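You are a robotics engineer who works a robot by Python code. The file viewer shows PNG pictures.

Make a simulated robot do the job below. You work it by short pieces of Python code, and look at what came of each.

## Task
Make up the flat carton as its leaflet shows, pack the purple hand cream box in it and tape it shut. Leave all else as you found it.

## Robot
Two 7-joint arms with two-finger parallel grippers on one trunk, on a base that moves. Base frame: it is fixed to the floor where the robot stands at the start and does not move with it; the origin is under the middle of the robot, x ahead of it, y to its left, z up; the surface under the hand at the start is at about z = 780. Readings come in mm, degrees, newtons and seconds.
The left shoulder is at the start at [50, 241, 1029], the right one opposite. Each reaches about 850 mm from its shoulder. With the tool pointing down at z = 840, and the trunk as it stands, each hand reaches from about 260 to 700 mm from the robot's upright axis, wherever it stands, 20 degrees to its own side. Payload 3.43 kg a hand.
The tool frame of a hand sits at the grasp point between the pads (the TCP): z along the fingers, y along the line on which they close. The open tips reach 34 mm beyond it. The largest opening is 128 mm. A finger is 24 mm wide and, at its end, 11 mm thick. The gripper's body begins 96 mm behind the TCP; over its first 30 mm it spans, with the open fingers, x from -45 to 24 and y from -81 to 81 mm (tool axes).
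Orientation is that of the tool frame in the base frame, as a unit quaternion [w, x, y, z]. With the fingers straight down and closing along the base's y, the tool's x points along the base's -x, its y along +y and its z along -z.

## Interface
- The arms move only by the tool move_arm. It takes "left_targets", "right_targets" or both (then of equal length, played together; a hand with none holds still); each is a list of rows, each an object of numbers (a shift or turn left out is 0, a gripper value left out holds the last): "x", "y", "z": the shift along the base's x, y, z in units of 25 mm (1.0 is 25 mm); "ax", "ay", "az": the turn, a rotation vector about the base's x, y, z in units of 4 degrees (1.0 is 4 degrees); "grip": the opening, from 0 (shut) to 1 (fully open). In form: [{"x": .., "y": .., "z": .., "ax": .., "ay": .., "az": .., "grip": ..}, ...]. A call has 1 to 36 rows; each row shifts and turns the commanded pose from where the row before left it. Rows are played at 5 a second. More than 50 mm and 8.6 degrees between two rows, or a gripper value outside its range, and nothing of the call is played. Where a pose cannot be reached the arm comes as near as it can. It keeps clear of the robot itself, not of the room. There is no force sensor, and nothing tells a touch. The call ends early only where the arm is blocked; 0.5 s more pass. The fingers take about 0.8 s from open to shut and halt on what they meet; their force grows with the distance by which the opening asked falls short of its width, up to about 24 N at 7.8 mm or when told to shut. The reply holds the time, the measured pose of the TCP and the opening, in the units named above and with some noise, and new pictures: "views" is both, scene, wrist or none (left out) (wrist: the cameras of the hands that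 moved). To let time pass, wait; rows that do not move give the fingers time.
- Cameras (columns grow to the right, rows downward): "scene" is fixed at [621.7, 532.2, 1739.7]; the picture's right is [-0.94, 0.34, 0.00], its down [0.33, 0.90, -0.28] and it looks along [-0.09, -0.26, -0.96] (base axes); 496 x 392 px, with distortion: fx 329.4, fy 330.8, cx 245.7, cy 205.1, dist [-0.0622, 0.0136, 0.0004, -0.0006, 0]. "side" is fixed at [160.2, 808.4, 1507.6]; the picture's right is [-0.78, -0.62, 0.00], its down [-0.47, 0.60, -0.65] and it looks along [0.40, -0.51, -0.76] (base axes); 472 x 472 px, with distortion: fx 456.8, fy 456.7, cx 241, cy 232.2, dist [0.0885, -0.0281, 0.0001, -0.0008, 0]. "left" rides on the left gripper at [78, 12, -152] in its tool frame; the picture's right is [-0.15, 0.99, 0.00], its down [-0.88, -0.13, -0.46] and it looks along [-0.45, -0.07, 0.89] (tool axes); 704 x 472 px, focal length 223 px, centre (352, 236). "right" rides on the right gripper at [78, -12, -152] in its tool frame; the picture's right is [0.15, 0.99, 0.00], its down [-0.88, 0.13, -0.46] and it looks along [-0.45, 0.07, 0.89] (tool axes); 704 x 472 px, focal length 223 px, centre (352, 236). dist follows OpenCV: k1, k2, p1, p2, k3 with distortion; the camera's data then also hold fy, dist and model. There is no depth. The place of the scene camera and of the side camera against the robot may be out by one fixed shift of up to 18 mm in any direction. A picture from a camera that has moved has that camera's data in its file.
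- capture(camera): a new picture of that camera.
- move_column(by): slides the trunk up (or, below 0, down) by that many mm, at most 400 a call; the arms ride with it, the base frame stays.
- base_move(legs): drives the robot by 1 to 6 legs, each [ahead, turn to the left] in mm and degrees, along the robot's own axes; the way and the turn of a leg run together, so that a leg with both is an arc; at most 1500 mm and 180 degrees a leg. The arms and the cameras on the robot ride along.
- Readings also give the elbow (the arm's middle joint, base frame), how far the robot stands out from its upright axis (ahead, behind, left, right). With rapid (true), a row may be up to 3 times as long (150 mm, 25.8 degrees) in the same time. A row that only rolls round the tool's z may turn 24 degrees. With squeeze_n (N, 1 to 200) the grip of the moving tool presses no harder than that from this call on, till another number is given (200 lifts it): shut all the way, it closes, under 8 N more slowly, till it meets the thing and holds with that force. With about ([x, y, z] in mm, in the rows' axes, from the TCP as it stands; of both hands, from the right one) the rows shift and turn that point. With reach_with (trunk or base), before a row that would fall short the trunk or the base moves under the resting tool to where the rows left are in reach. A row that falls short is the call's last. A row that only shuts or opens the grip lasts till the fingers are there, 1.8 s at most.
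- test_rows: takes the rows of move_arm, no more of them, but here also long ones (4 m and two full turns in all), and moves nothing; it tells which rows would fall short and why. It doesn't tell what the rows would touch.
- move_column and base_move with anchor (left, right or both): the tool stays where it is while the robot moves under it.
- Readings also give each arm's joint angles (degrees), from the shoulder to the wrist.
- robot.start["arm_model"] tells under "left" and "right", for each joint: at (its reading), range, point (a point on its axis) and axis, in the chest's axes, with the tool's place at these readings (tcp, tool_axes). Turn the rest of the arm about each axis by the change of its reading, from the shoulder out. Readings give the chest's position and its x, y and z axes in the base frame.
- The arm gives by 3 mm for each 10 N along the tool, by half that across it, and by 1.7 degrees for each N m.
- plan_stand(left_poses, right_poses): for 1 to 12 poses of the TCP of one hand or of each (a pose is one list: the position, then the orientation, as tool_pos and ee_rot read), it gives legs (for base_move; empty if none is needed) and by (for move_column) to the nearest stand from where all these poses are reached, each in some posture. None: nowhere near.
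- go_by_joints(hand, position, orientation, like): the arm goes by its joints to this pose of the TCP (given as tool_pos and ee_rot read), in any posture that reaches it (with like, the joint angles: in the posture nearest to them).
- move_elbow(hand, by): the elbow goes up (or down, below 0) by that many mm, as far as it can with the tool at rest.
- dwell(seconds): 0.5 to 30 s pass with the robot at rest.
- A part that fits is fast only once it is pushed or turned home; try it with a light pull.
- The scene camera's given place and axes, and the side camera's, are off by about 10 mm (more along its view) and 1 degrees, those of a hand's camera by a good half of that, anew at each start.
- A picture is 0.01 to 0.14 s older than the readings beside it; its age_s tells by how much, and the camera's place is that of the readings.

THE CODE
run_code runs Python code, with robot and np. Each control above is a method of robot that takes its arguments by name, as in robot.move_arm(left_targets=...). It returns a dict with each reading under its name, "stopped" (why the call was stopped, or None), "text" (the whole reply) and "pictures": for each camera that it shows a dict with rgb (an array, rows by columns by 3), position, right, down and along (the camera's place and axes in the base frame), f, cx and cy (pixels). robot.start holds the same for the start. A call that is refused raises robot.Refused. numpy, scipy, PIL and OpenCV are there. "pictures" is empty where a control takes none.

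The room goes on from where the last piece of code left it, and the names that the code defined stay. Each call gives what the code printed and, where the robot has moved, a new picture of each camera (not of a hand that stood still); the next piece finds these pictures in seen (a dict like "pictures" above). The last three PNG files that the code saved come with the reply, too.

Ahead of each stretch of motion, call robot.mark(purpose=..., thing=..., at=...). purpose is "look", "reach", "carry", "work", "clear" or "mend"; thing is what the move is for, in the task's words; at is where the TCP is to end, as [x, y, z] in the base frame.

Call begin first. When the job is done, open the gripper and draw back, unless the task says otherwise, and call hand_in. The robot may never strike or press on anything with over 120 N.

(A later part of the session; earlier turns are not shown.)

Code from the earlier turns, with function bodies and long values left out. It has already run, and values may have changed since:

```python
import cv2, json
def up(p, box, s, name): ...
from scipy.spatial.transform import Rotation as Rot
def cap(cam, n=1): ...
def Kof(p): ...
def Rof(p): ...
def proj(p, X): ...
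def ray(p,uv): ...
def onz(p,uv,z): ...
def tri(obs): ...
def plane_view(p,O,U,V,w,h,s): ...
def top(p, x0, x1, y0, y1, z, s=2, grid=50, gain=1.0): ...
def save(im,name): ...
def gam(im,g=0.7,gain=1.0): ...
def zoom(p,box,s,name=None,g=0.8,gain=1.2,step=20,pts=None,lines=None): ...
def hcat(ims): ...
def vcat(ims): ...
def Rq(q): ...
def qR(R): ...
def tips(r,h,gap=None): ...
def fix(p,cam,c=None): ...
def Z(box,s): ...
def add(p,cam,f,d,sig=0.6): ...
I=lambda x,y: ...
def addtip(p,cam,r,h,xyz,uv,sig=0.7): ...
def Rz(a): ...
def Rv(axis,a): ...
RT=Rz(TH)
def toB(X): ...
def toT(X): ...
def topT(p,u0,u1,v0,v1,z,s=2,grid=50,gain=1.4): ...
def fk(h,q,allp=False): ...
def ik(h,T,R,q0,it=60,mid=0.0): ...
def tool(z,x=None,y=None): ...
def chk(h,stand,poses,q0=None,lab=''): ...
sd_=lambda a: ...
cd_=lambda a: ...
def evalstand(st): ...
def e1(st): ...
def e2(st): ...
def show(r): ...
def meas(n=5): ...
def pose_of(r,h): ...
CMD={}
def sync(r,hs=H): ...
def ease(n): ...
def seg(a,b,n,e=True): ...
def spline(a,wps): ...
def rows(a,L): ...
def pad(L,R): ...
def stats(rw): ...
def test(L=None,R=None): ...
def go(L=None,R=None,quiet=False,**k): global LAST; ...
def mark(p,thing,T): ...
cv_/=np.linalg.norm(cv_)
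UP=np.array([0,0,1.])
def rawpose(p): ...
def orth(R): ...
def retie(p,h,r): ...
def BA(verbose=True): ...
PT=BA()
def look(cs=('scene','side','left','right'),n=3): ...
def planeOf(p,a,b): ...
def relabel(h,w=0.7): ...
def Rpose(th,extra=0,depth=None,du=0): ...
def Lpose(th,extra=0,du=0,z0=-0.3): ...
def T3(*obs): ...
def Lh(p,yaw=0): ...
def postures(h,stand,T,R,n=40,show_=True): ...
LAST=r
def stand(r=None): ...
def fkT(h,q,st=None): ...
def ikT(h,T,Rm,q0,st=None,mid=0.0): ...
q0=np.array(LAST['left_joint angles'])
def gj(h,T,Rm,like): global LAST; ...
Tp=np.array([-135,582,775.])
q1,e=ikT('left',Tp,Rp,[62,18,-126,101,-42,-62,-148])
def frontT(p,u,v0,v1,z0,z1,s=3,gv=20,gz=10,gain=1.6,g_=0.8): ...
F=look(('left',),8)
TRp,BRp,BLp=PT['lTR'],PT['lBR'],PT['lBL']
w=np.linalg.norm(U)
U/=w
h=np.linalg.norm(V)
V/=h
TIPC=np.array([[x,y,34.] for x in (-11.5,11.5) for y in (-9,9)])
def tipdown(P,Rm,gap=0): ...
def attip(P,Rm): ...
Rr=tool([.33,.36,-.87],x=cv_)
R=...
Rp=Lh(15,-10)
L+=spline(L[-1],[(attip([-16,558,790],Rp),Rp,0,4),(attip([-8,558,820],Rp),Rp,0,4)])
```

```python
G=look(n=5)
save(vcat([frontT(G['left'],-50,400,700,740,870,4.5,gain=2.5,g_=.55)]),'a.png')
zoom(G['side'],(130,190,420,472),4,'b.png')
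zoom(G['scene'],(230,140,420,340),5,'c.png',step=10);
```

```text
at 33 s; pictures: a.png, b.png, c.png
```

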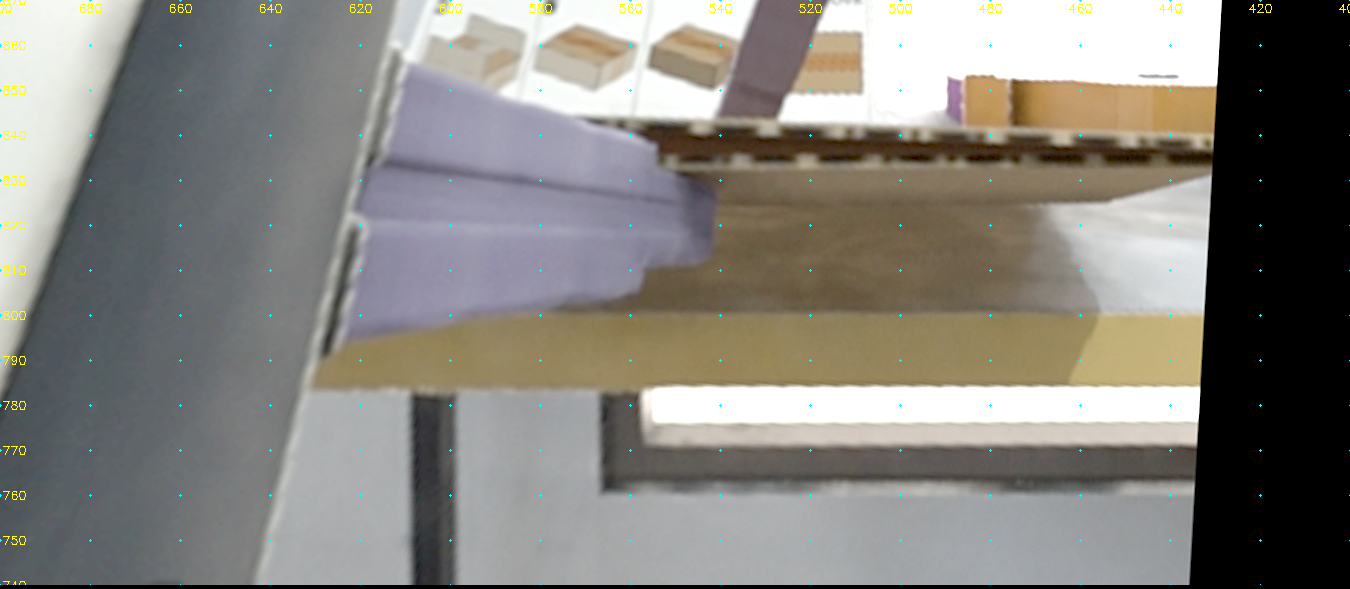

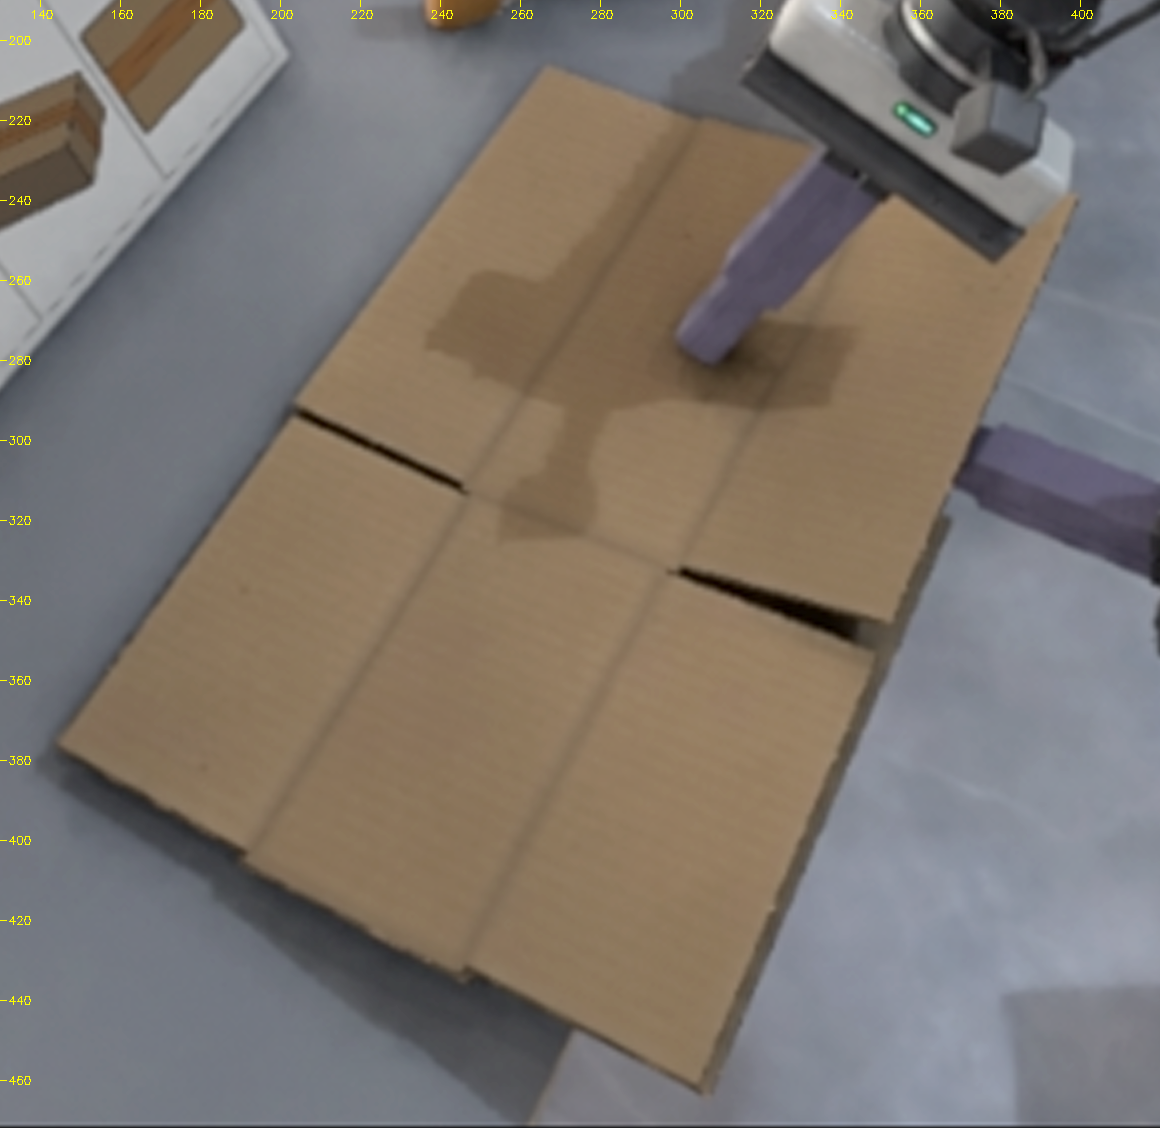

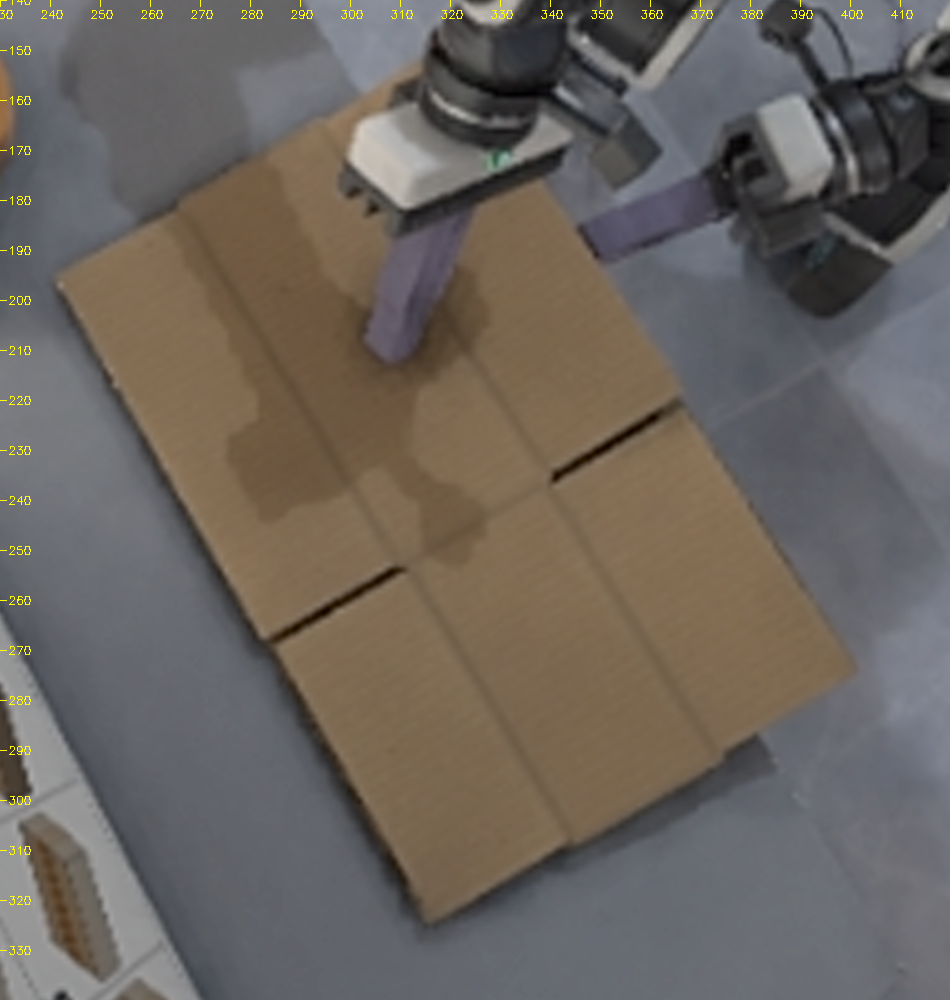

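```python
fa=Z((130,190),4); fb=Z((230,140),5)
sd,sc,rc=G['side'],G['scene'],G['right']
for n,a,b in [('FR',(547,64),(55,278)),('fso',(295,411),(268,641)),('fsi',(466,490),(403,568)),('nsi',(672,572),(551,479)),('FL',(57,745),(425,922)),('NL',(707,1093),(857,671)),('bFL',(243,859),(573,849)),('bNL',(468,979),(725,760))]:
    print(n,T3((sd,fa(*a)),(sc,fb(*b))))
print('fsi',T3((sd,fa(466,490)),(rc,(411,113))),'fso',T3((sd,fa(295,411)),(rc,(466,137))),'nsi',T3((sd,fa(672,572)),(rc,(327,62))))
zoom(rc,(220,0,480,160),5,'a.png');
```

```text
FR (array([232.7, 422.7, 787.7]), [[-0.3, 0.1], [0.1, -0.2]])
fso (array([227.5, 676.6, 791.6]), [[0.2, -0.1], [-0.0, 0.1]])
fsi (array([137.8, 677.3, 798.9]), [[-0.2, 0.1], [0.0, -0.1]])
nsi (array([ 39.7, 675.3, 815.6]), [[0.5, -0.2], [-0.1, 0.3]])
FL (array([225.9, 853.7, 786.8]), [[-0.0, 0.0], [0.0, -0.0]])
NL (array([-52.5, 849.9, 828.4]), [[-0.5, 0.2], [0.1, -0.3]])
bFL (array([133.3, 857.7, 798.3]), [[-0.8, 0.3], [0.1, -0.4]])
bNL (array([ 36. , 856.1, 814.6]), [[-0.7, 0.2], [0.1, -0.4]])
fsi (array([138. , 676.9, 799.4]), [[-0.2, -0.3], [-0.6, -0.3]]) fso (array([225.6, 679.5, 797.2]), [[-0.0, -0.1], [-0.1, -0.1]]) nsi (array([ 41.2, 675.8, 815.7]), [[-0.5, -0.4], [-1.3, -0.6]])
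at 33 s; pictures: a.png
```

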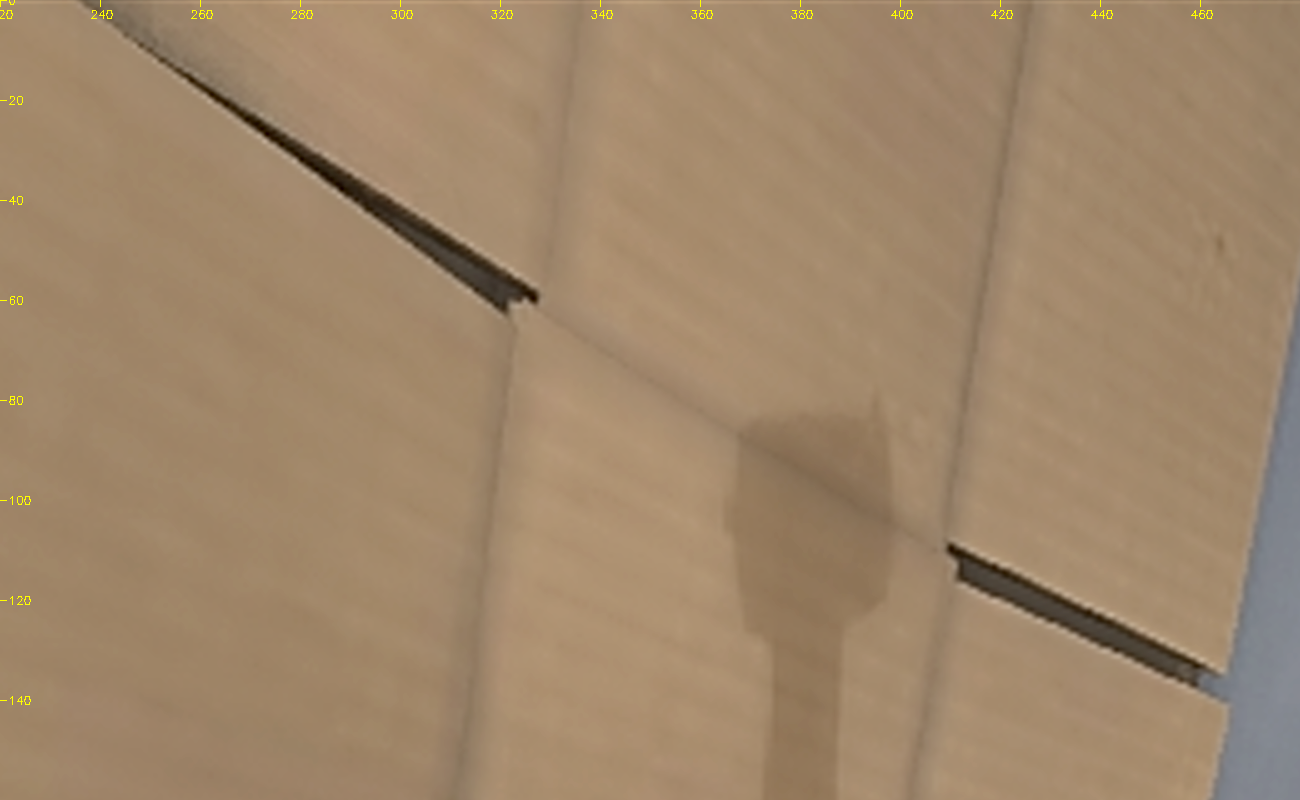

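```python
cr=CMD['right']
R=[cr]*2+seg(cr,(cr[0]+UP*2.5,cr[1],0),3)
L=spline(CMD['left'],[(attip([-15,558,790],Rp),Rp,0,3),(attip([-17,566,750],Rp),Rp,0,3),(attip([-18,612,748],Rp),Rp,0,4),(attip([-17,616,778],Rp),Rp,0,4)])
if test(L,R):
    mark('mend','flaps of the flat carton',L[-1][0]); go(L,R)
G=look(('left',),5)
save(frontT(G['left'],-50,440,740,740,870,4.5,gain=2.5,g_=.55),'a.png')
```

```text
left 14 max 17 mm 0.0 deg
right 14 max 1 mm 0.0 deg
every row is in reach
t 36.5 stopped None
left T [-50.5 620.3 786.3] z [0.95, -0.14, -0.26] x [-0.15, -0.99, -0.0] gap 0.0 q [  64   22 -122   90  -41  -54 -144] el [-391.1  851.5 1041.4]
right T [ 68.4 548.  830. ] z [0.33, 0.37, -0.87] x [-0.16, 0.93, 0.33] gap 0.0 q [  80   31 -102   82 -116   47  -10] el [ -98.2  190.5 1127.8]
base [-538.6  417.  1180.4] hd 23.3
left meas-cmd [-1.  -0.6 -0.5] [0.1 0.2 0.1] gap 0.0
right meas-cmd [1.7 0.2 4.8] [ 0.3 -0.3  0.2] gap 0.0
at 36 s; pictures: scene, right, left, side, a.png
```

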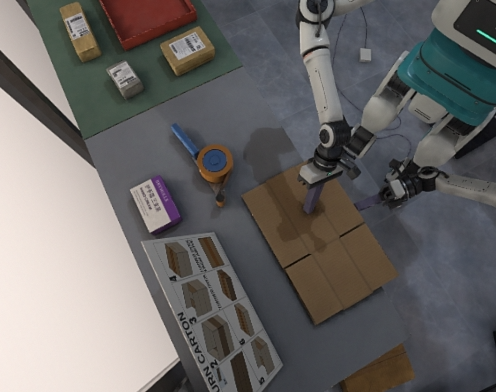

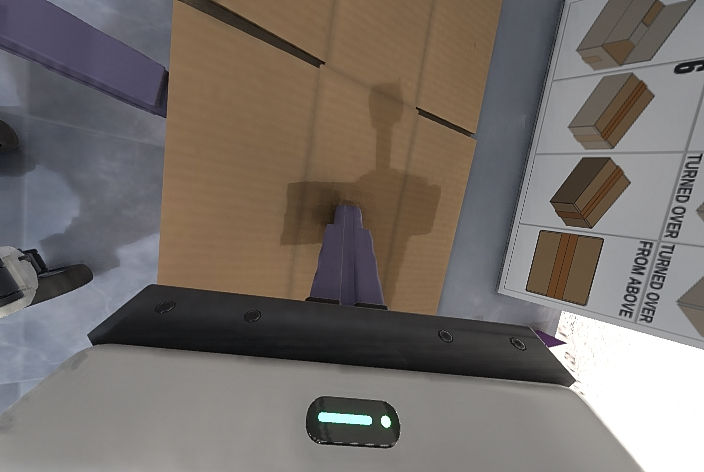

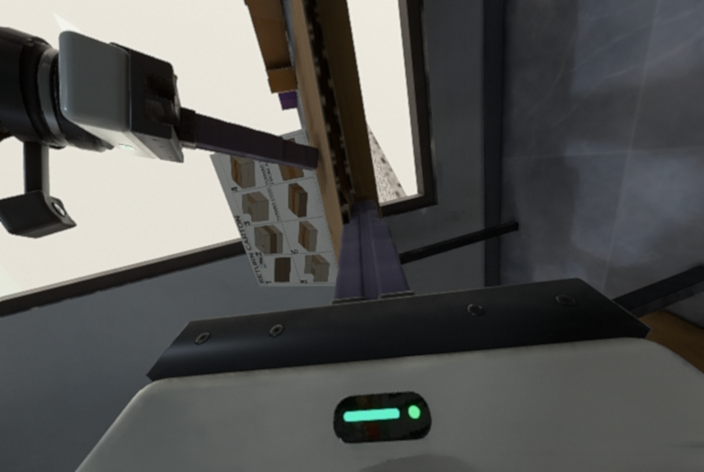

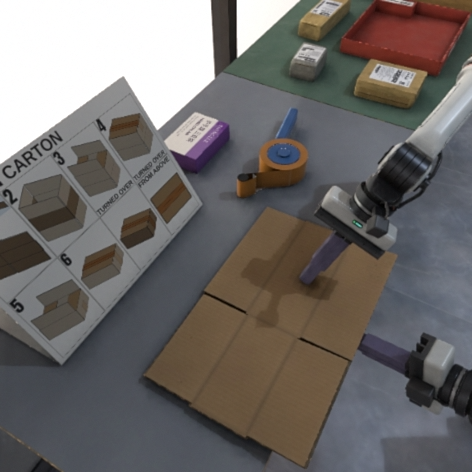

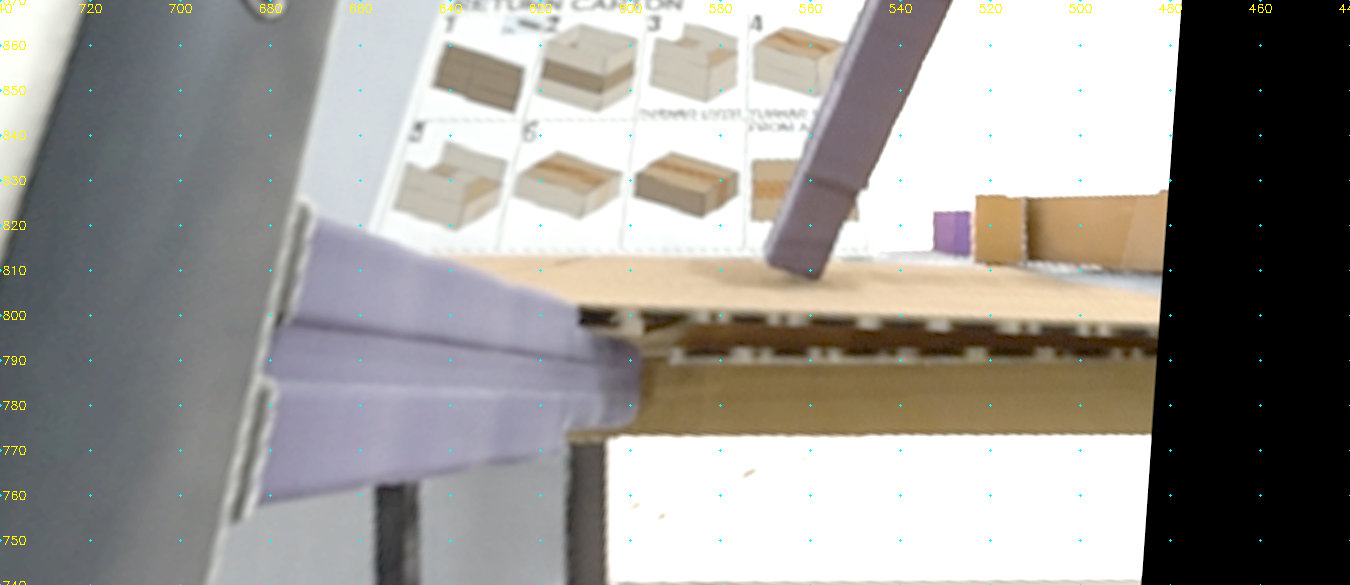

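```python
L=seg(CMD['left'],(attip([-14,616,799],Rp),Rp,0),4)
mark('work','flaps of the flat carton',L[-1][0]); go(L)
G=look(('left','right'),5)
save(frontT(G['left'],-50,440,740,740,870,4.5,gain=2.5,g_=.55),'a.png')
zoom(G['right'],(100,0,500,300),3,'b.png');
```

```text
t 37.6 stopped None
left T [-47.5 620.7 806.1] z [0.95, -0.15, -0.26] x [-0.15, -0.99, -0.0] gap 0.0 q [  66   23 -121   94  -38  -53 -147] el [-392.   858.6 1053.6]
right T [ 69.5 549.6 834.9] z [0.34, 0.37, -0.87] x [-0.16, 0.93, 0.33] gap 0.0 q [  80   31 -101   83 -116   48  -10] el [ -97.   190.7 1127.4]
base [-538.6  417.  1180.5] hd 23.3
left meas-cmd [-1.  -0.2 -1.7] [ 0.2  0.3 -0.1] gap 0.0
right meas-cmd [2.8 1.9 9.7] [ 0.5 -0.7  0.2] gap 0.0
at 38 s; pictures: scene, right, left, side, a.png, b.png
```

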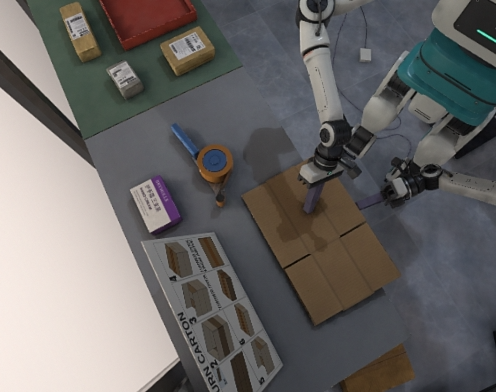

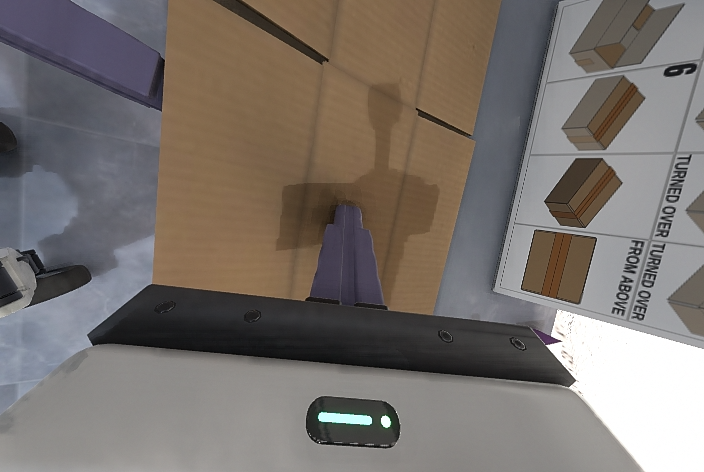

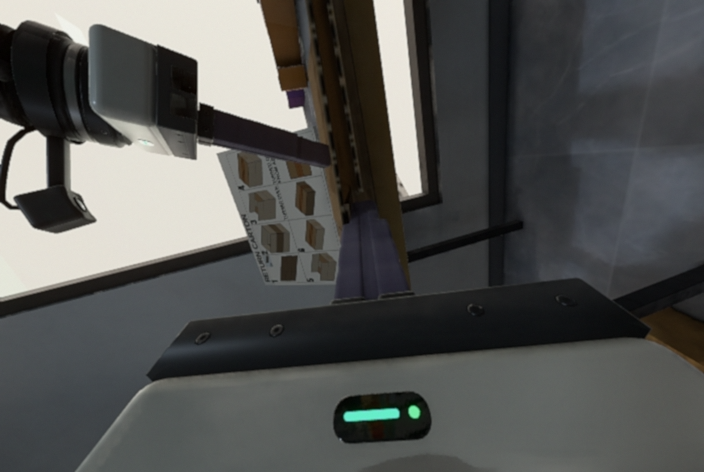

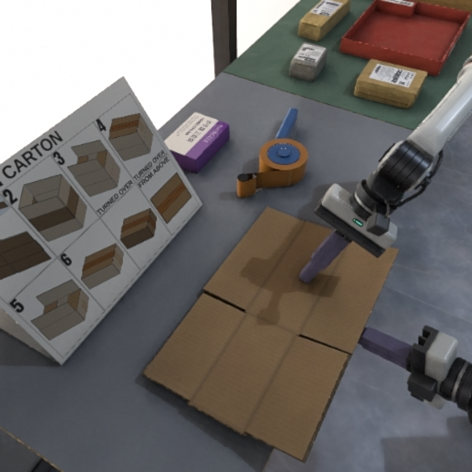

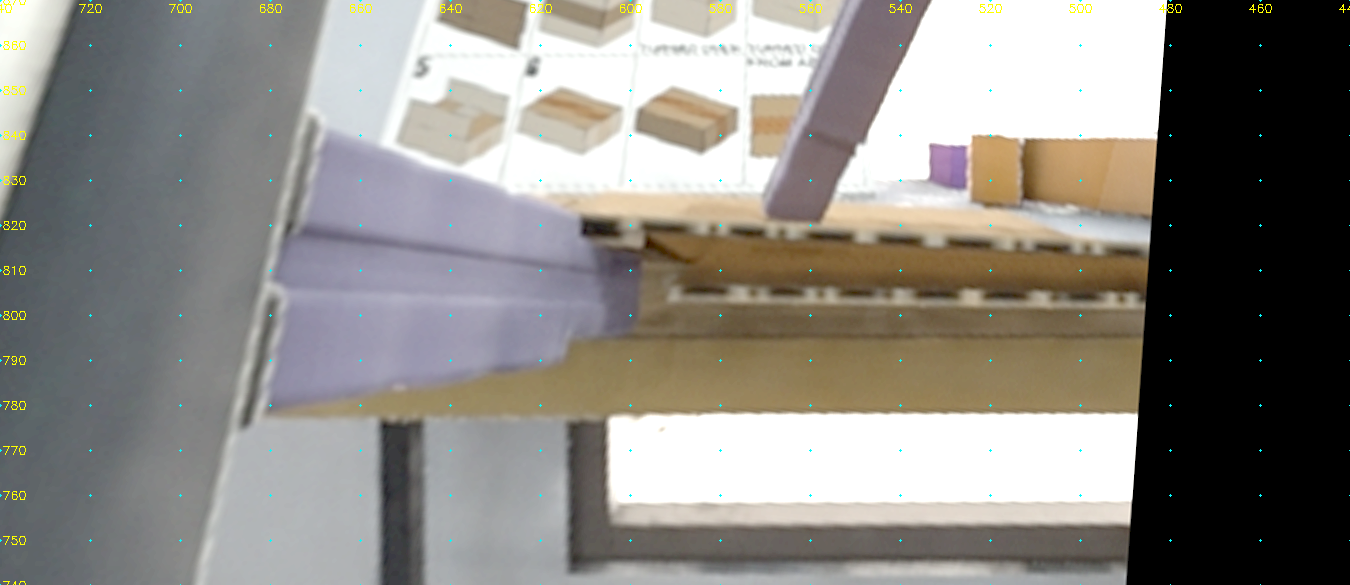

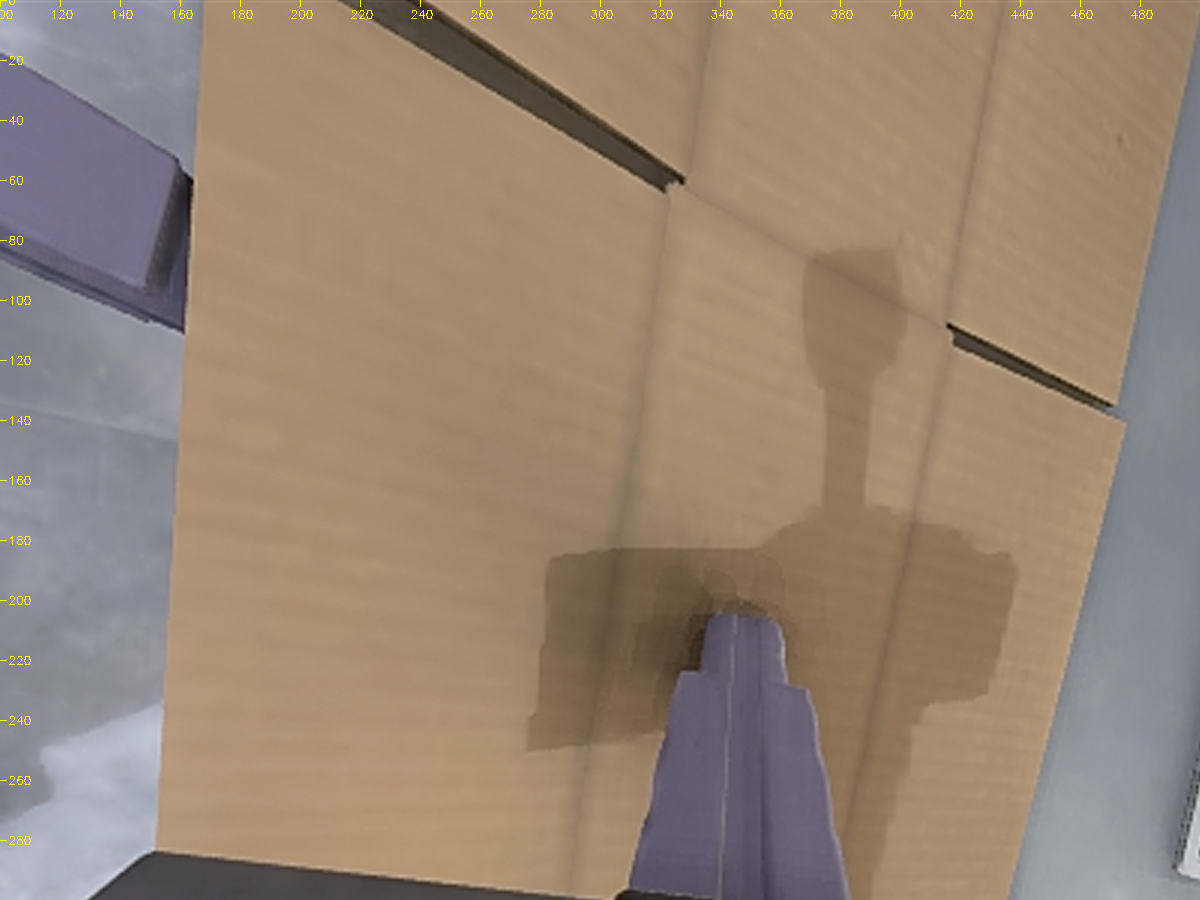

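```python
R0=Lh(0,-6)
cl=CMD['left']
def upper(P,Rm,gap):
    """TCP for the upper finger's pad edge (tip) at P"""
    return np.array(P,float)-Rm@np.array([0,-gap/2,34.])
GP=22
L=spline(cl,[(attip([-20,616,762],Rp),Rp,0,3),(attip([-68,630,758],Lh(9,-8)),Lh(9,-8),0.05,4),(upper([-74,692,789],R0,GP),R0,GP/128,5)])
if test(L):
    mark('reach','lower long flap',L[-1][0]); go(L)
G=look(n=5)
save(frontT(G['left'],-56,560,780,750,830,6,gv=10,gain=2.5,g_=.55),'a.png')
save(vcat([topT(G[c],-100,60,560,880,792,3,grid=20,gain=1.5) for c in ('right','scene','side')]),'b.png')
```

```text
left 12 max 17 mm 2.1 deg
every row is in reach
t 40.5 stopped None
left T [-106.9  694.2  777.8] z [1.0, -0.08, 0.0] x [-0.08, -1.0, -0.0] gap 22.0 q [  53   31 -123   85  -68  -68 -128] el [-451.2  876.  1006.4]
right T [ 69.3 549.  828.8] z [0.34, 0.36, -0.87] x [-0.16, 0.93, 0.33] gap 0.0 q [  80   31 -102   82 -116   47  -10] el [ -96.2  187.6 1126.9]
base [-538.6  417.  1180.6] hd 23.3
left meas-cmd [ 1.  -0.6 -0.2] [ 0.2 -0.2 -0.1] gap 22.0
right meas-cmd [2.6 1.2 3.6] [ 0.1 -0.5  0.2] gap 0.0
at 40 s; pictures: scene, right, left, side, a.png, b.png
```

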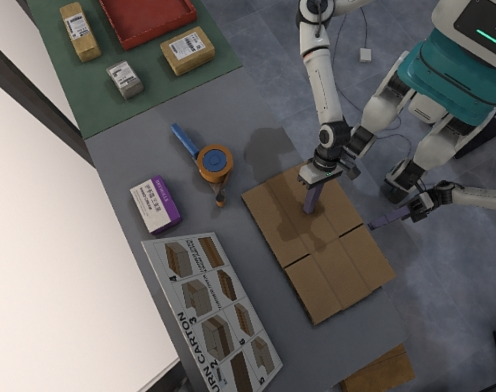

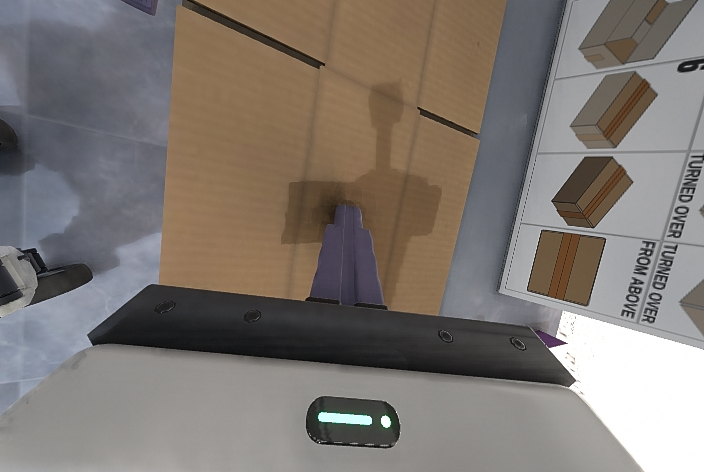

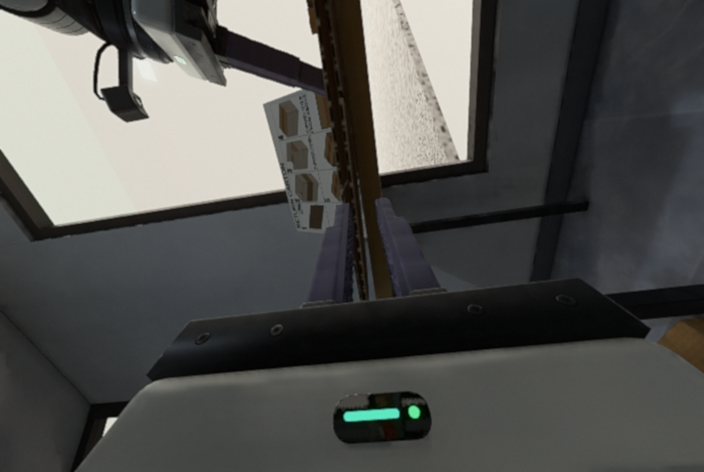

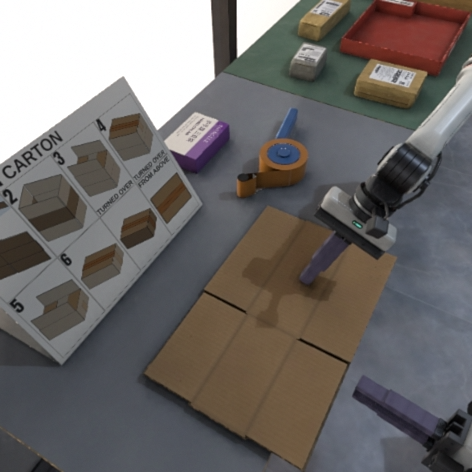

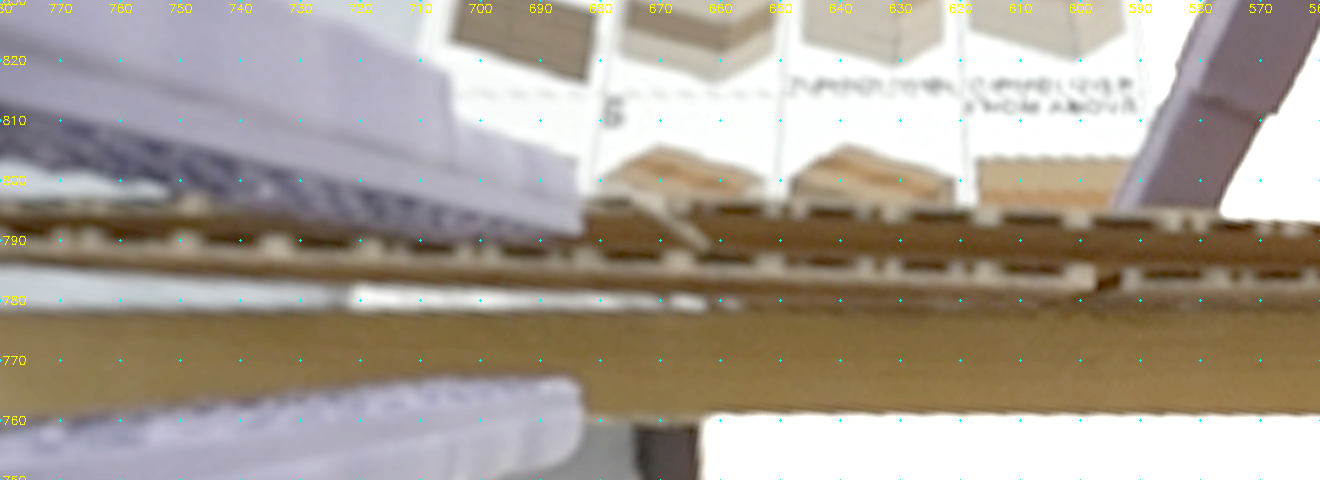

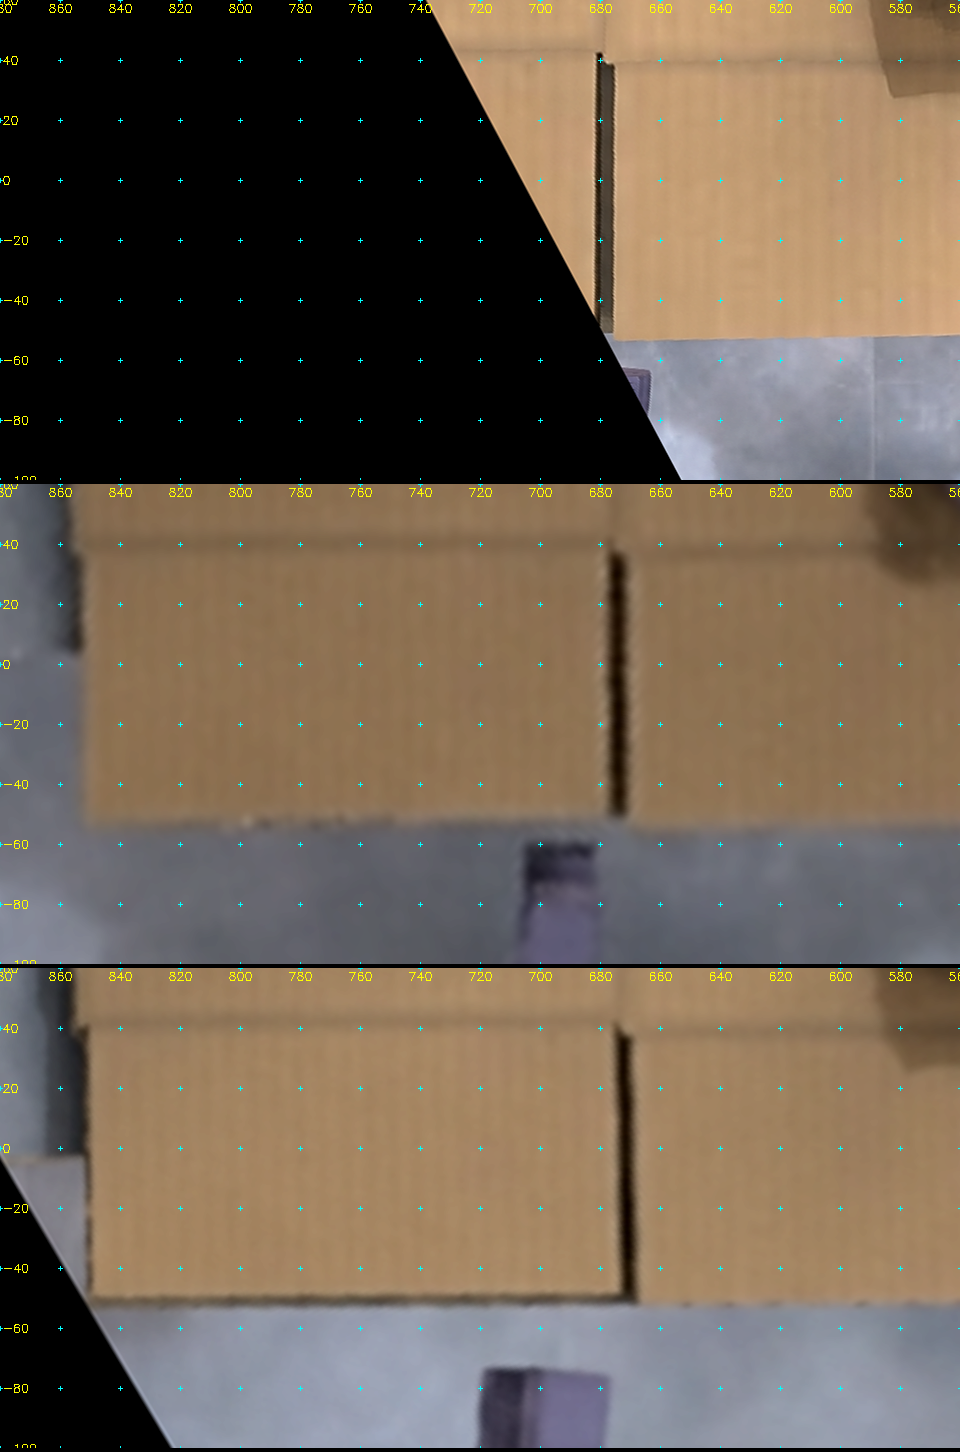

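```python
relabel('left',0.3)
R1=Lh(-15,-0.5)
L=spline(CMD['left'],[(upper([-56,692,791.3],R1,GP),R1,GP/128,4),(upper([-49.3,692,791.2],R1,GP),R1,GP/128,3)])
L+=seg(L[-1],(upper([-48.8,692,781],R1,GP),R1,GP/128),4)
if test(L):
    mark('work','lower long flap',L[-1][0]); go(L)
G=look(('left','right'),n=5)
save(frontT(G['left'],-52,600,780,750,830,7,gv=10,gain=2.5,g_=.55),'a.png')
zoom(G['right'],(100,0,300,100),6,'b.png');
```

```text
left 11 max 7 mm 6.0 deg
every row is in reach
t 43.0 stopped None
left T [-80.4 692.6 763.5] z [0.96, 0.02, 0.26] x [0.02, -1.0, 0.0] gap 23.1 q [  42   16 -118   56  -76  -80 -116] el [-435.3  795.9  951.4]
right T [ 68.4 548.4 829.2] z [0.34, 0.37, -0.87] x [-0.16, 0.93, 0.33] gap 0.0 q [  80   31 -102   82 -116   47  -10] el [ -97.3  189.6 1128.5]
base [-538.6  417.  1180.6] hd 23.3
left meas-cmd [-1.6  1.1  1.9] [-0.2 -0.3  0.1] gap 23.1
right meas-cmd [1.7 0.7 4. ] [ 0.2 -0.4  0.3] gap 0.0
at 43 s; pictures: scene, left, side, a.png, b.png
```

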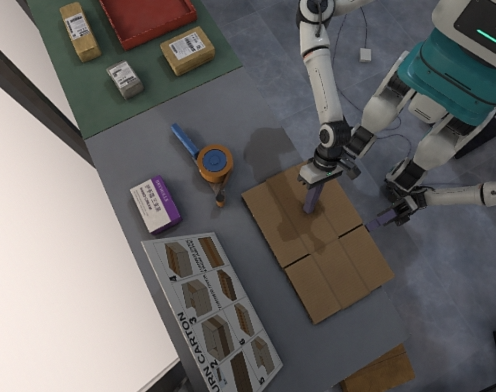

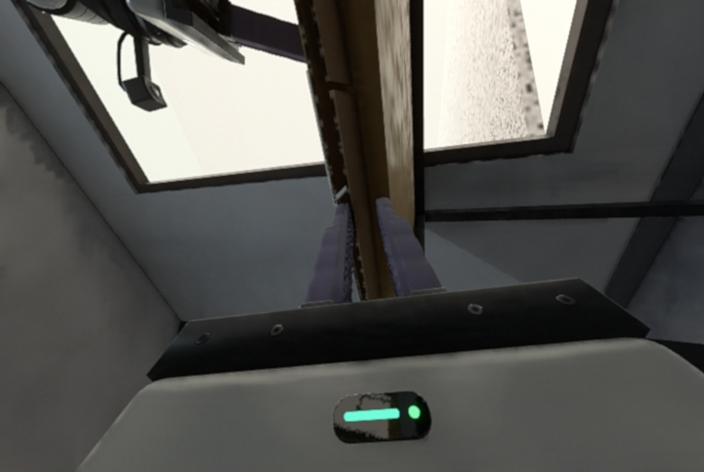

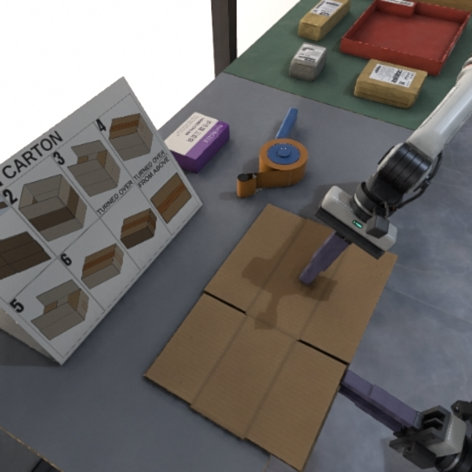

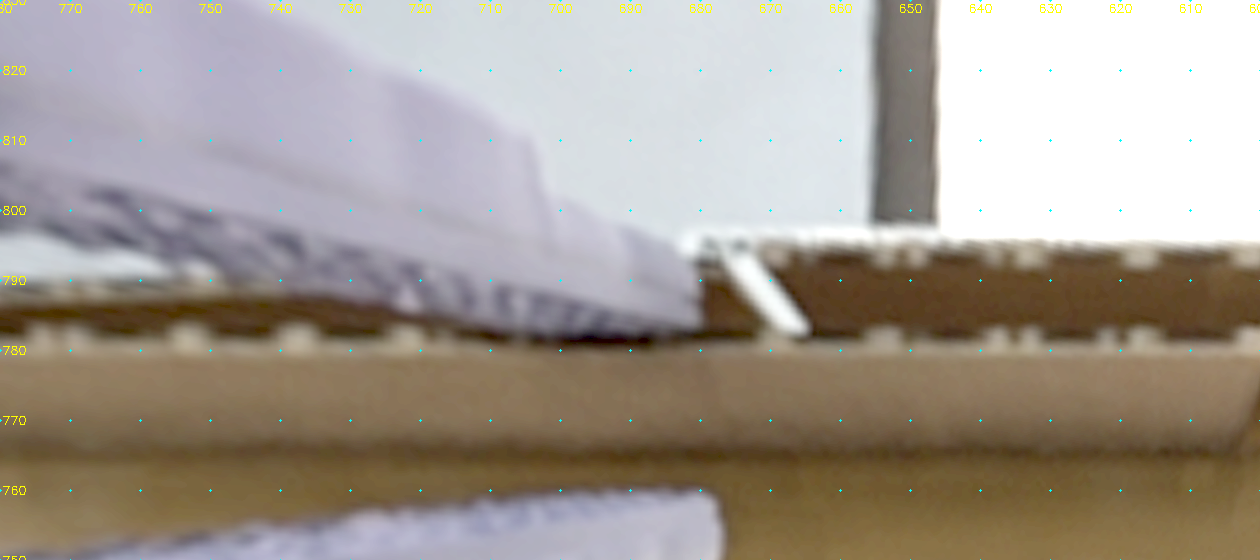

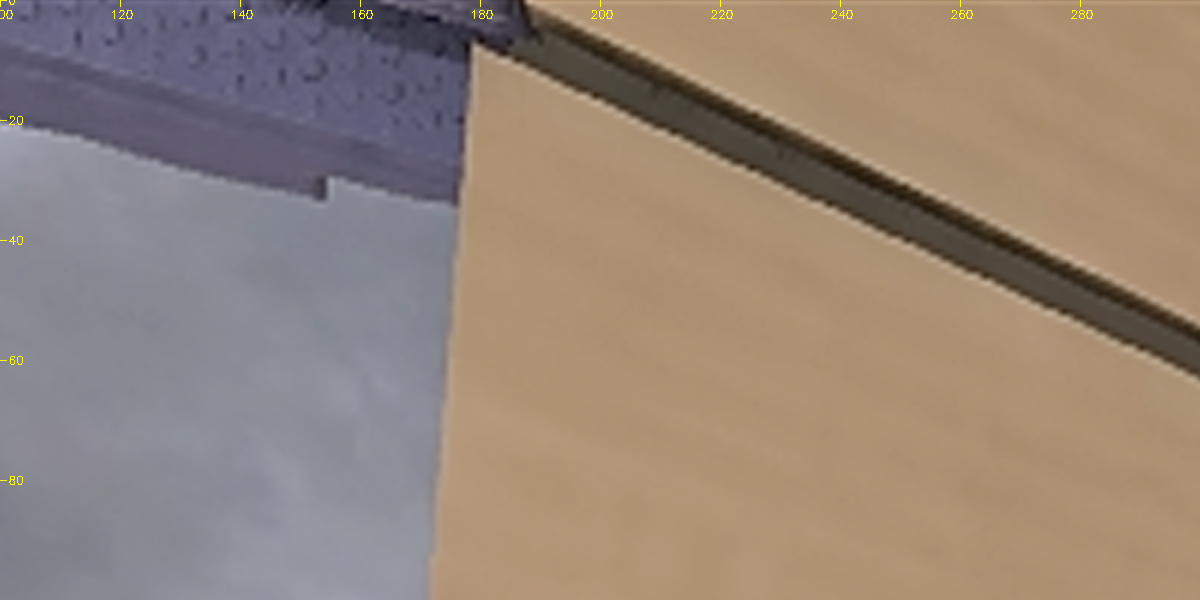

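```python
R2=Lh(-11,-0.5)
L=spline(CMD['left'],[(upper([-48,692,778.5],R1,GP),R1,GP/128,2),(upper([-41,692,779.5],R2,GP),R2,GP/128,4)])
mark('work','lower long flap',L[-1][0]); go(L)
G=look(('left','right'),n=5)
save(frontT(G['left'],-52,600,780,750,830,7,gv=10,gain=2.5,g_=.55),'a.png')
zoom(G['right'],(100,0,300,100),6,'b.png');
```

```text
t 44.4 stopped None
left T [-74.3 690.6 764. ] z [0.98, 0.02, 0.2] x [0.02, -1.0, 0.0] gap 23.6 q [  44   18 -118   61  -73  -77 -120] el [-435.8  808.4  959.9]
right T [ 67.3 547.6 829. ] z [0.34, 0.36, -0.87] x [-0.16, 0.93, 0.33] gap 0.0 q [  80   31 -102   82 -116   48  -10] el [ -96.5  189.9 1126.4]
base [-538.6  417.  1180.5] hd 23.3
left meas-cmd [-2.1 -0.8  1.8] [-0.2 -0.7  0.4] gap 23.6
right meas-cmd [ 0.5 -0.1  3.8] [-0.  -0.5  0.1] gap 0.0
at 44 s; pictures: scene, left, side, a.png, b.png
```

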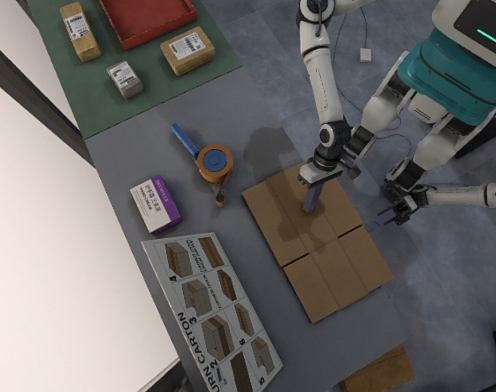

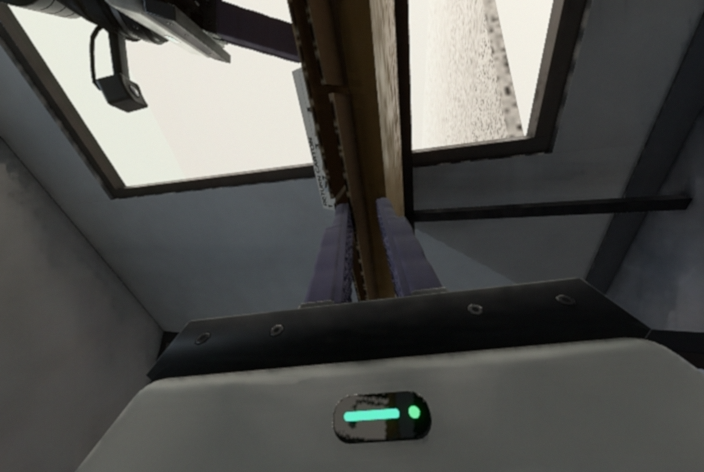

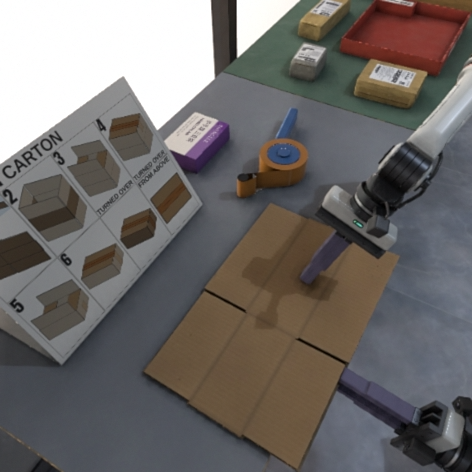

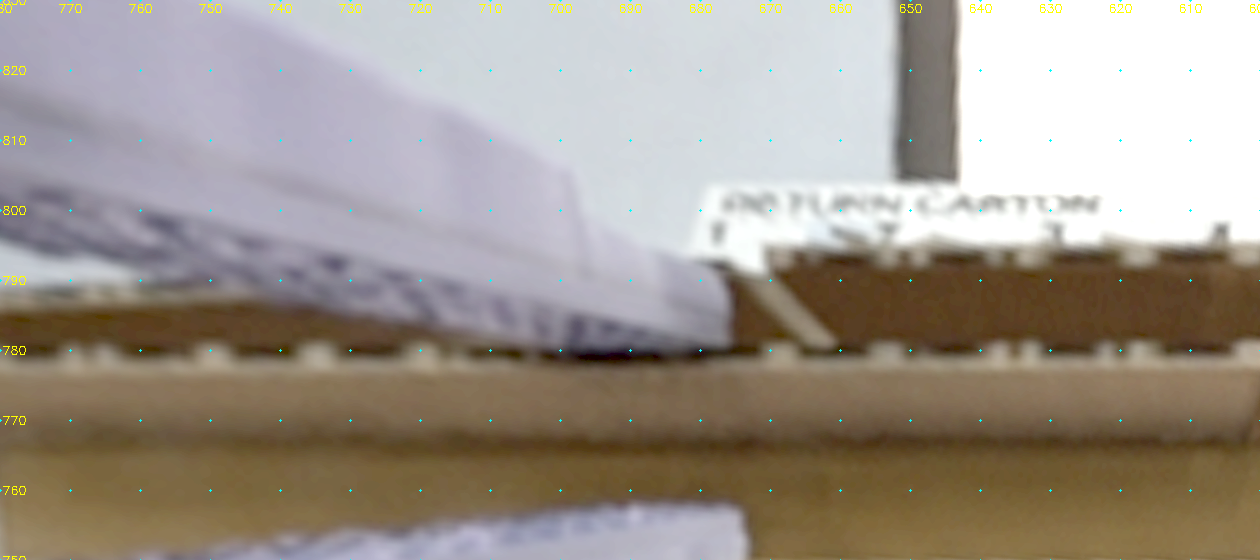

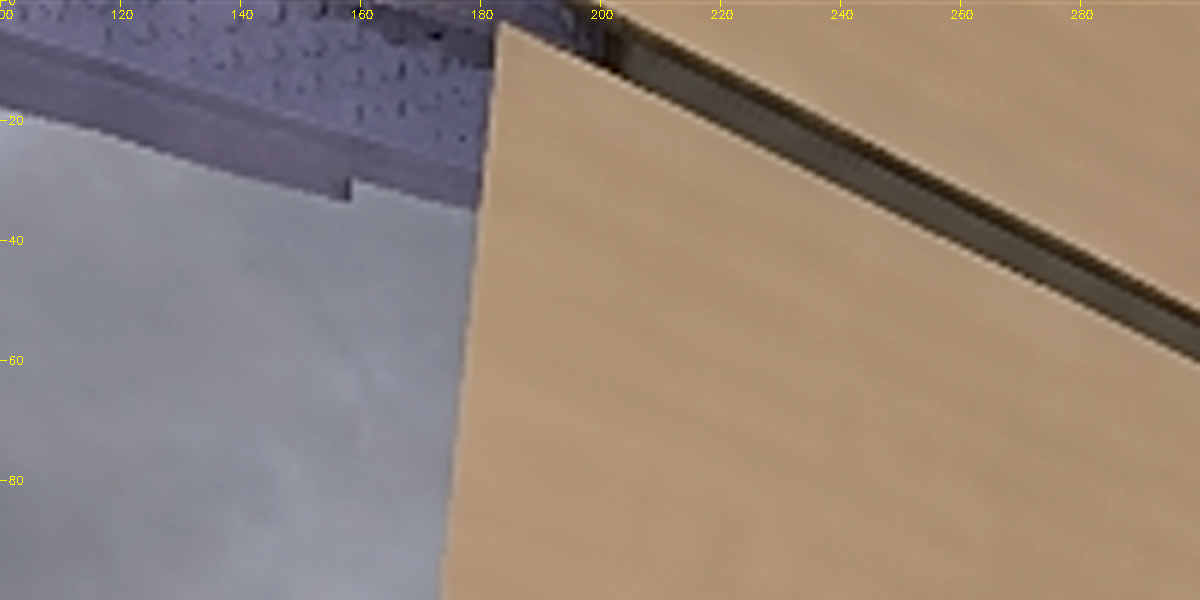

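```python
R1=Lh(-17,-0.5)
L=seg(CMD['left'],(upper([-42,692,774.5],R1,GP),R1,GP/128),4)
mark('mend','lower long flap',L[-1][0]); go(L)
G=look(('left','right'),n=5)
save(frontT(G['left'],-50,600,780,750,830,7,gv=10,gain=2.5,g_=.55),'a.png')
zoom(G['right'],(100,0,300,100),6,'b.png');
```

```text
t 45.5 stopped None
left T [-73.1 691.1 759.2] z [0.95, 0.02, 0.31] x [0.02, -1.0, 0.0] gap 24.0 q [  40   11 -118   47  -77  -81 -111] el [-430.8  776.4  940. ]
right T [ 69.3 546.9 830.5] z [0.34, 0.36, -0.87] x [-0.16, 0.93, 0.33] gap 0.0 q [  80   31 -102   82 -116   48  -10] el [ -96.5  189.9 1126.4]
base [-538.6  417.  1180.6] hd 23.3
left meas-cmd [-1.8 -0.5  5.2] [-0.  -1.1  0. ] gap 24.0
right meas-cmd [ 2.5 -0.8  5.3] [-0.  -0.5  0.2] gap 0.0
at 46 s; pictures: scene, left, side, a.png, b.png
```

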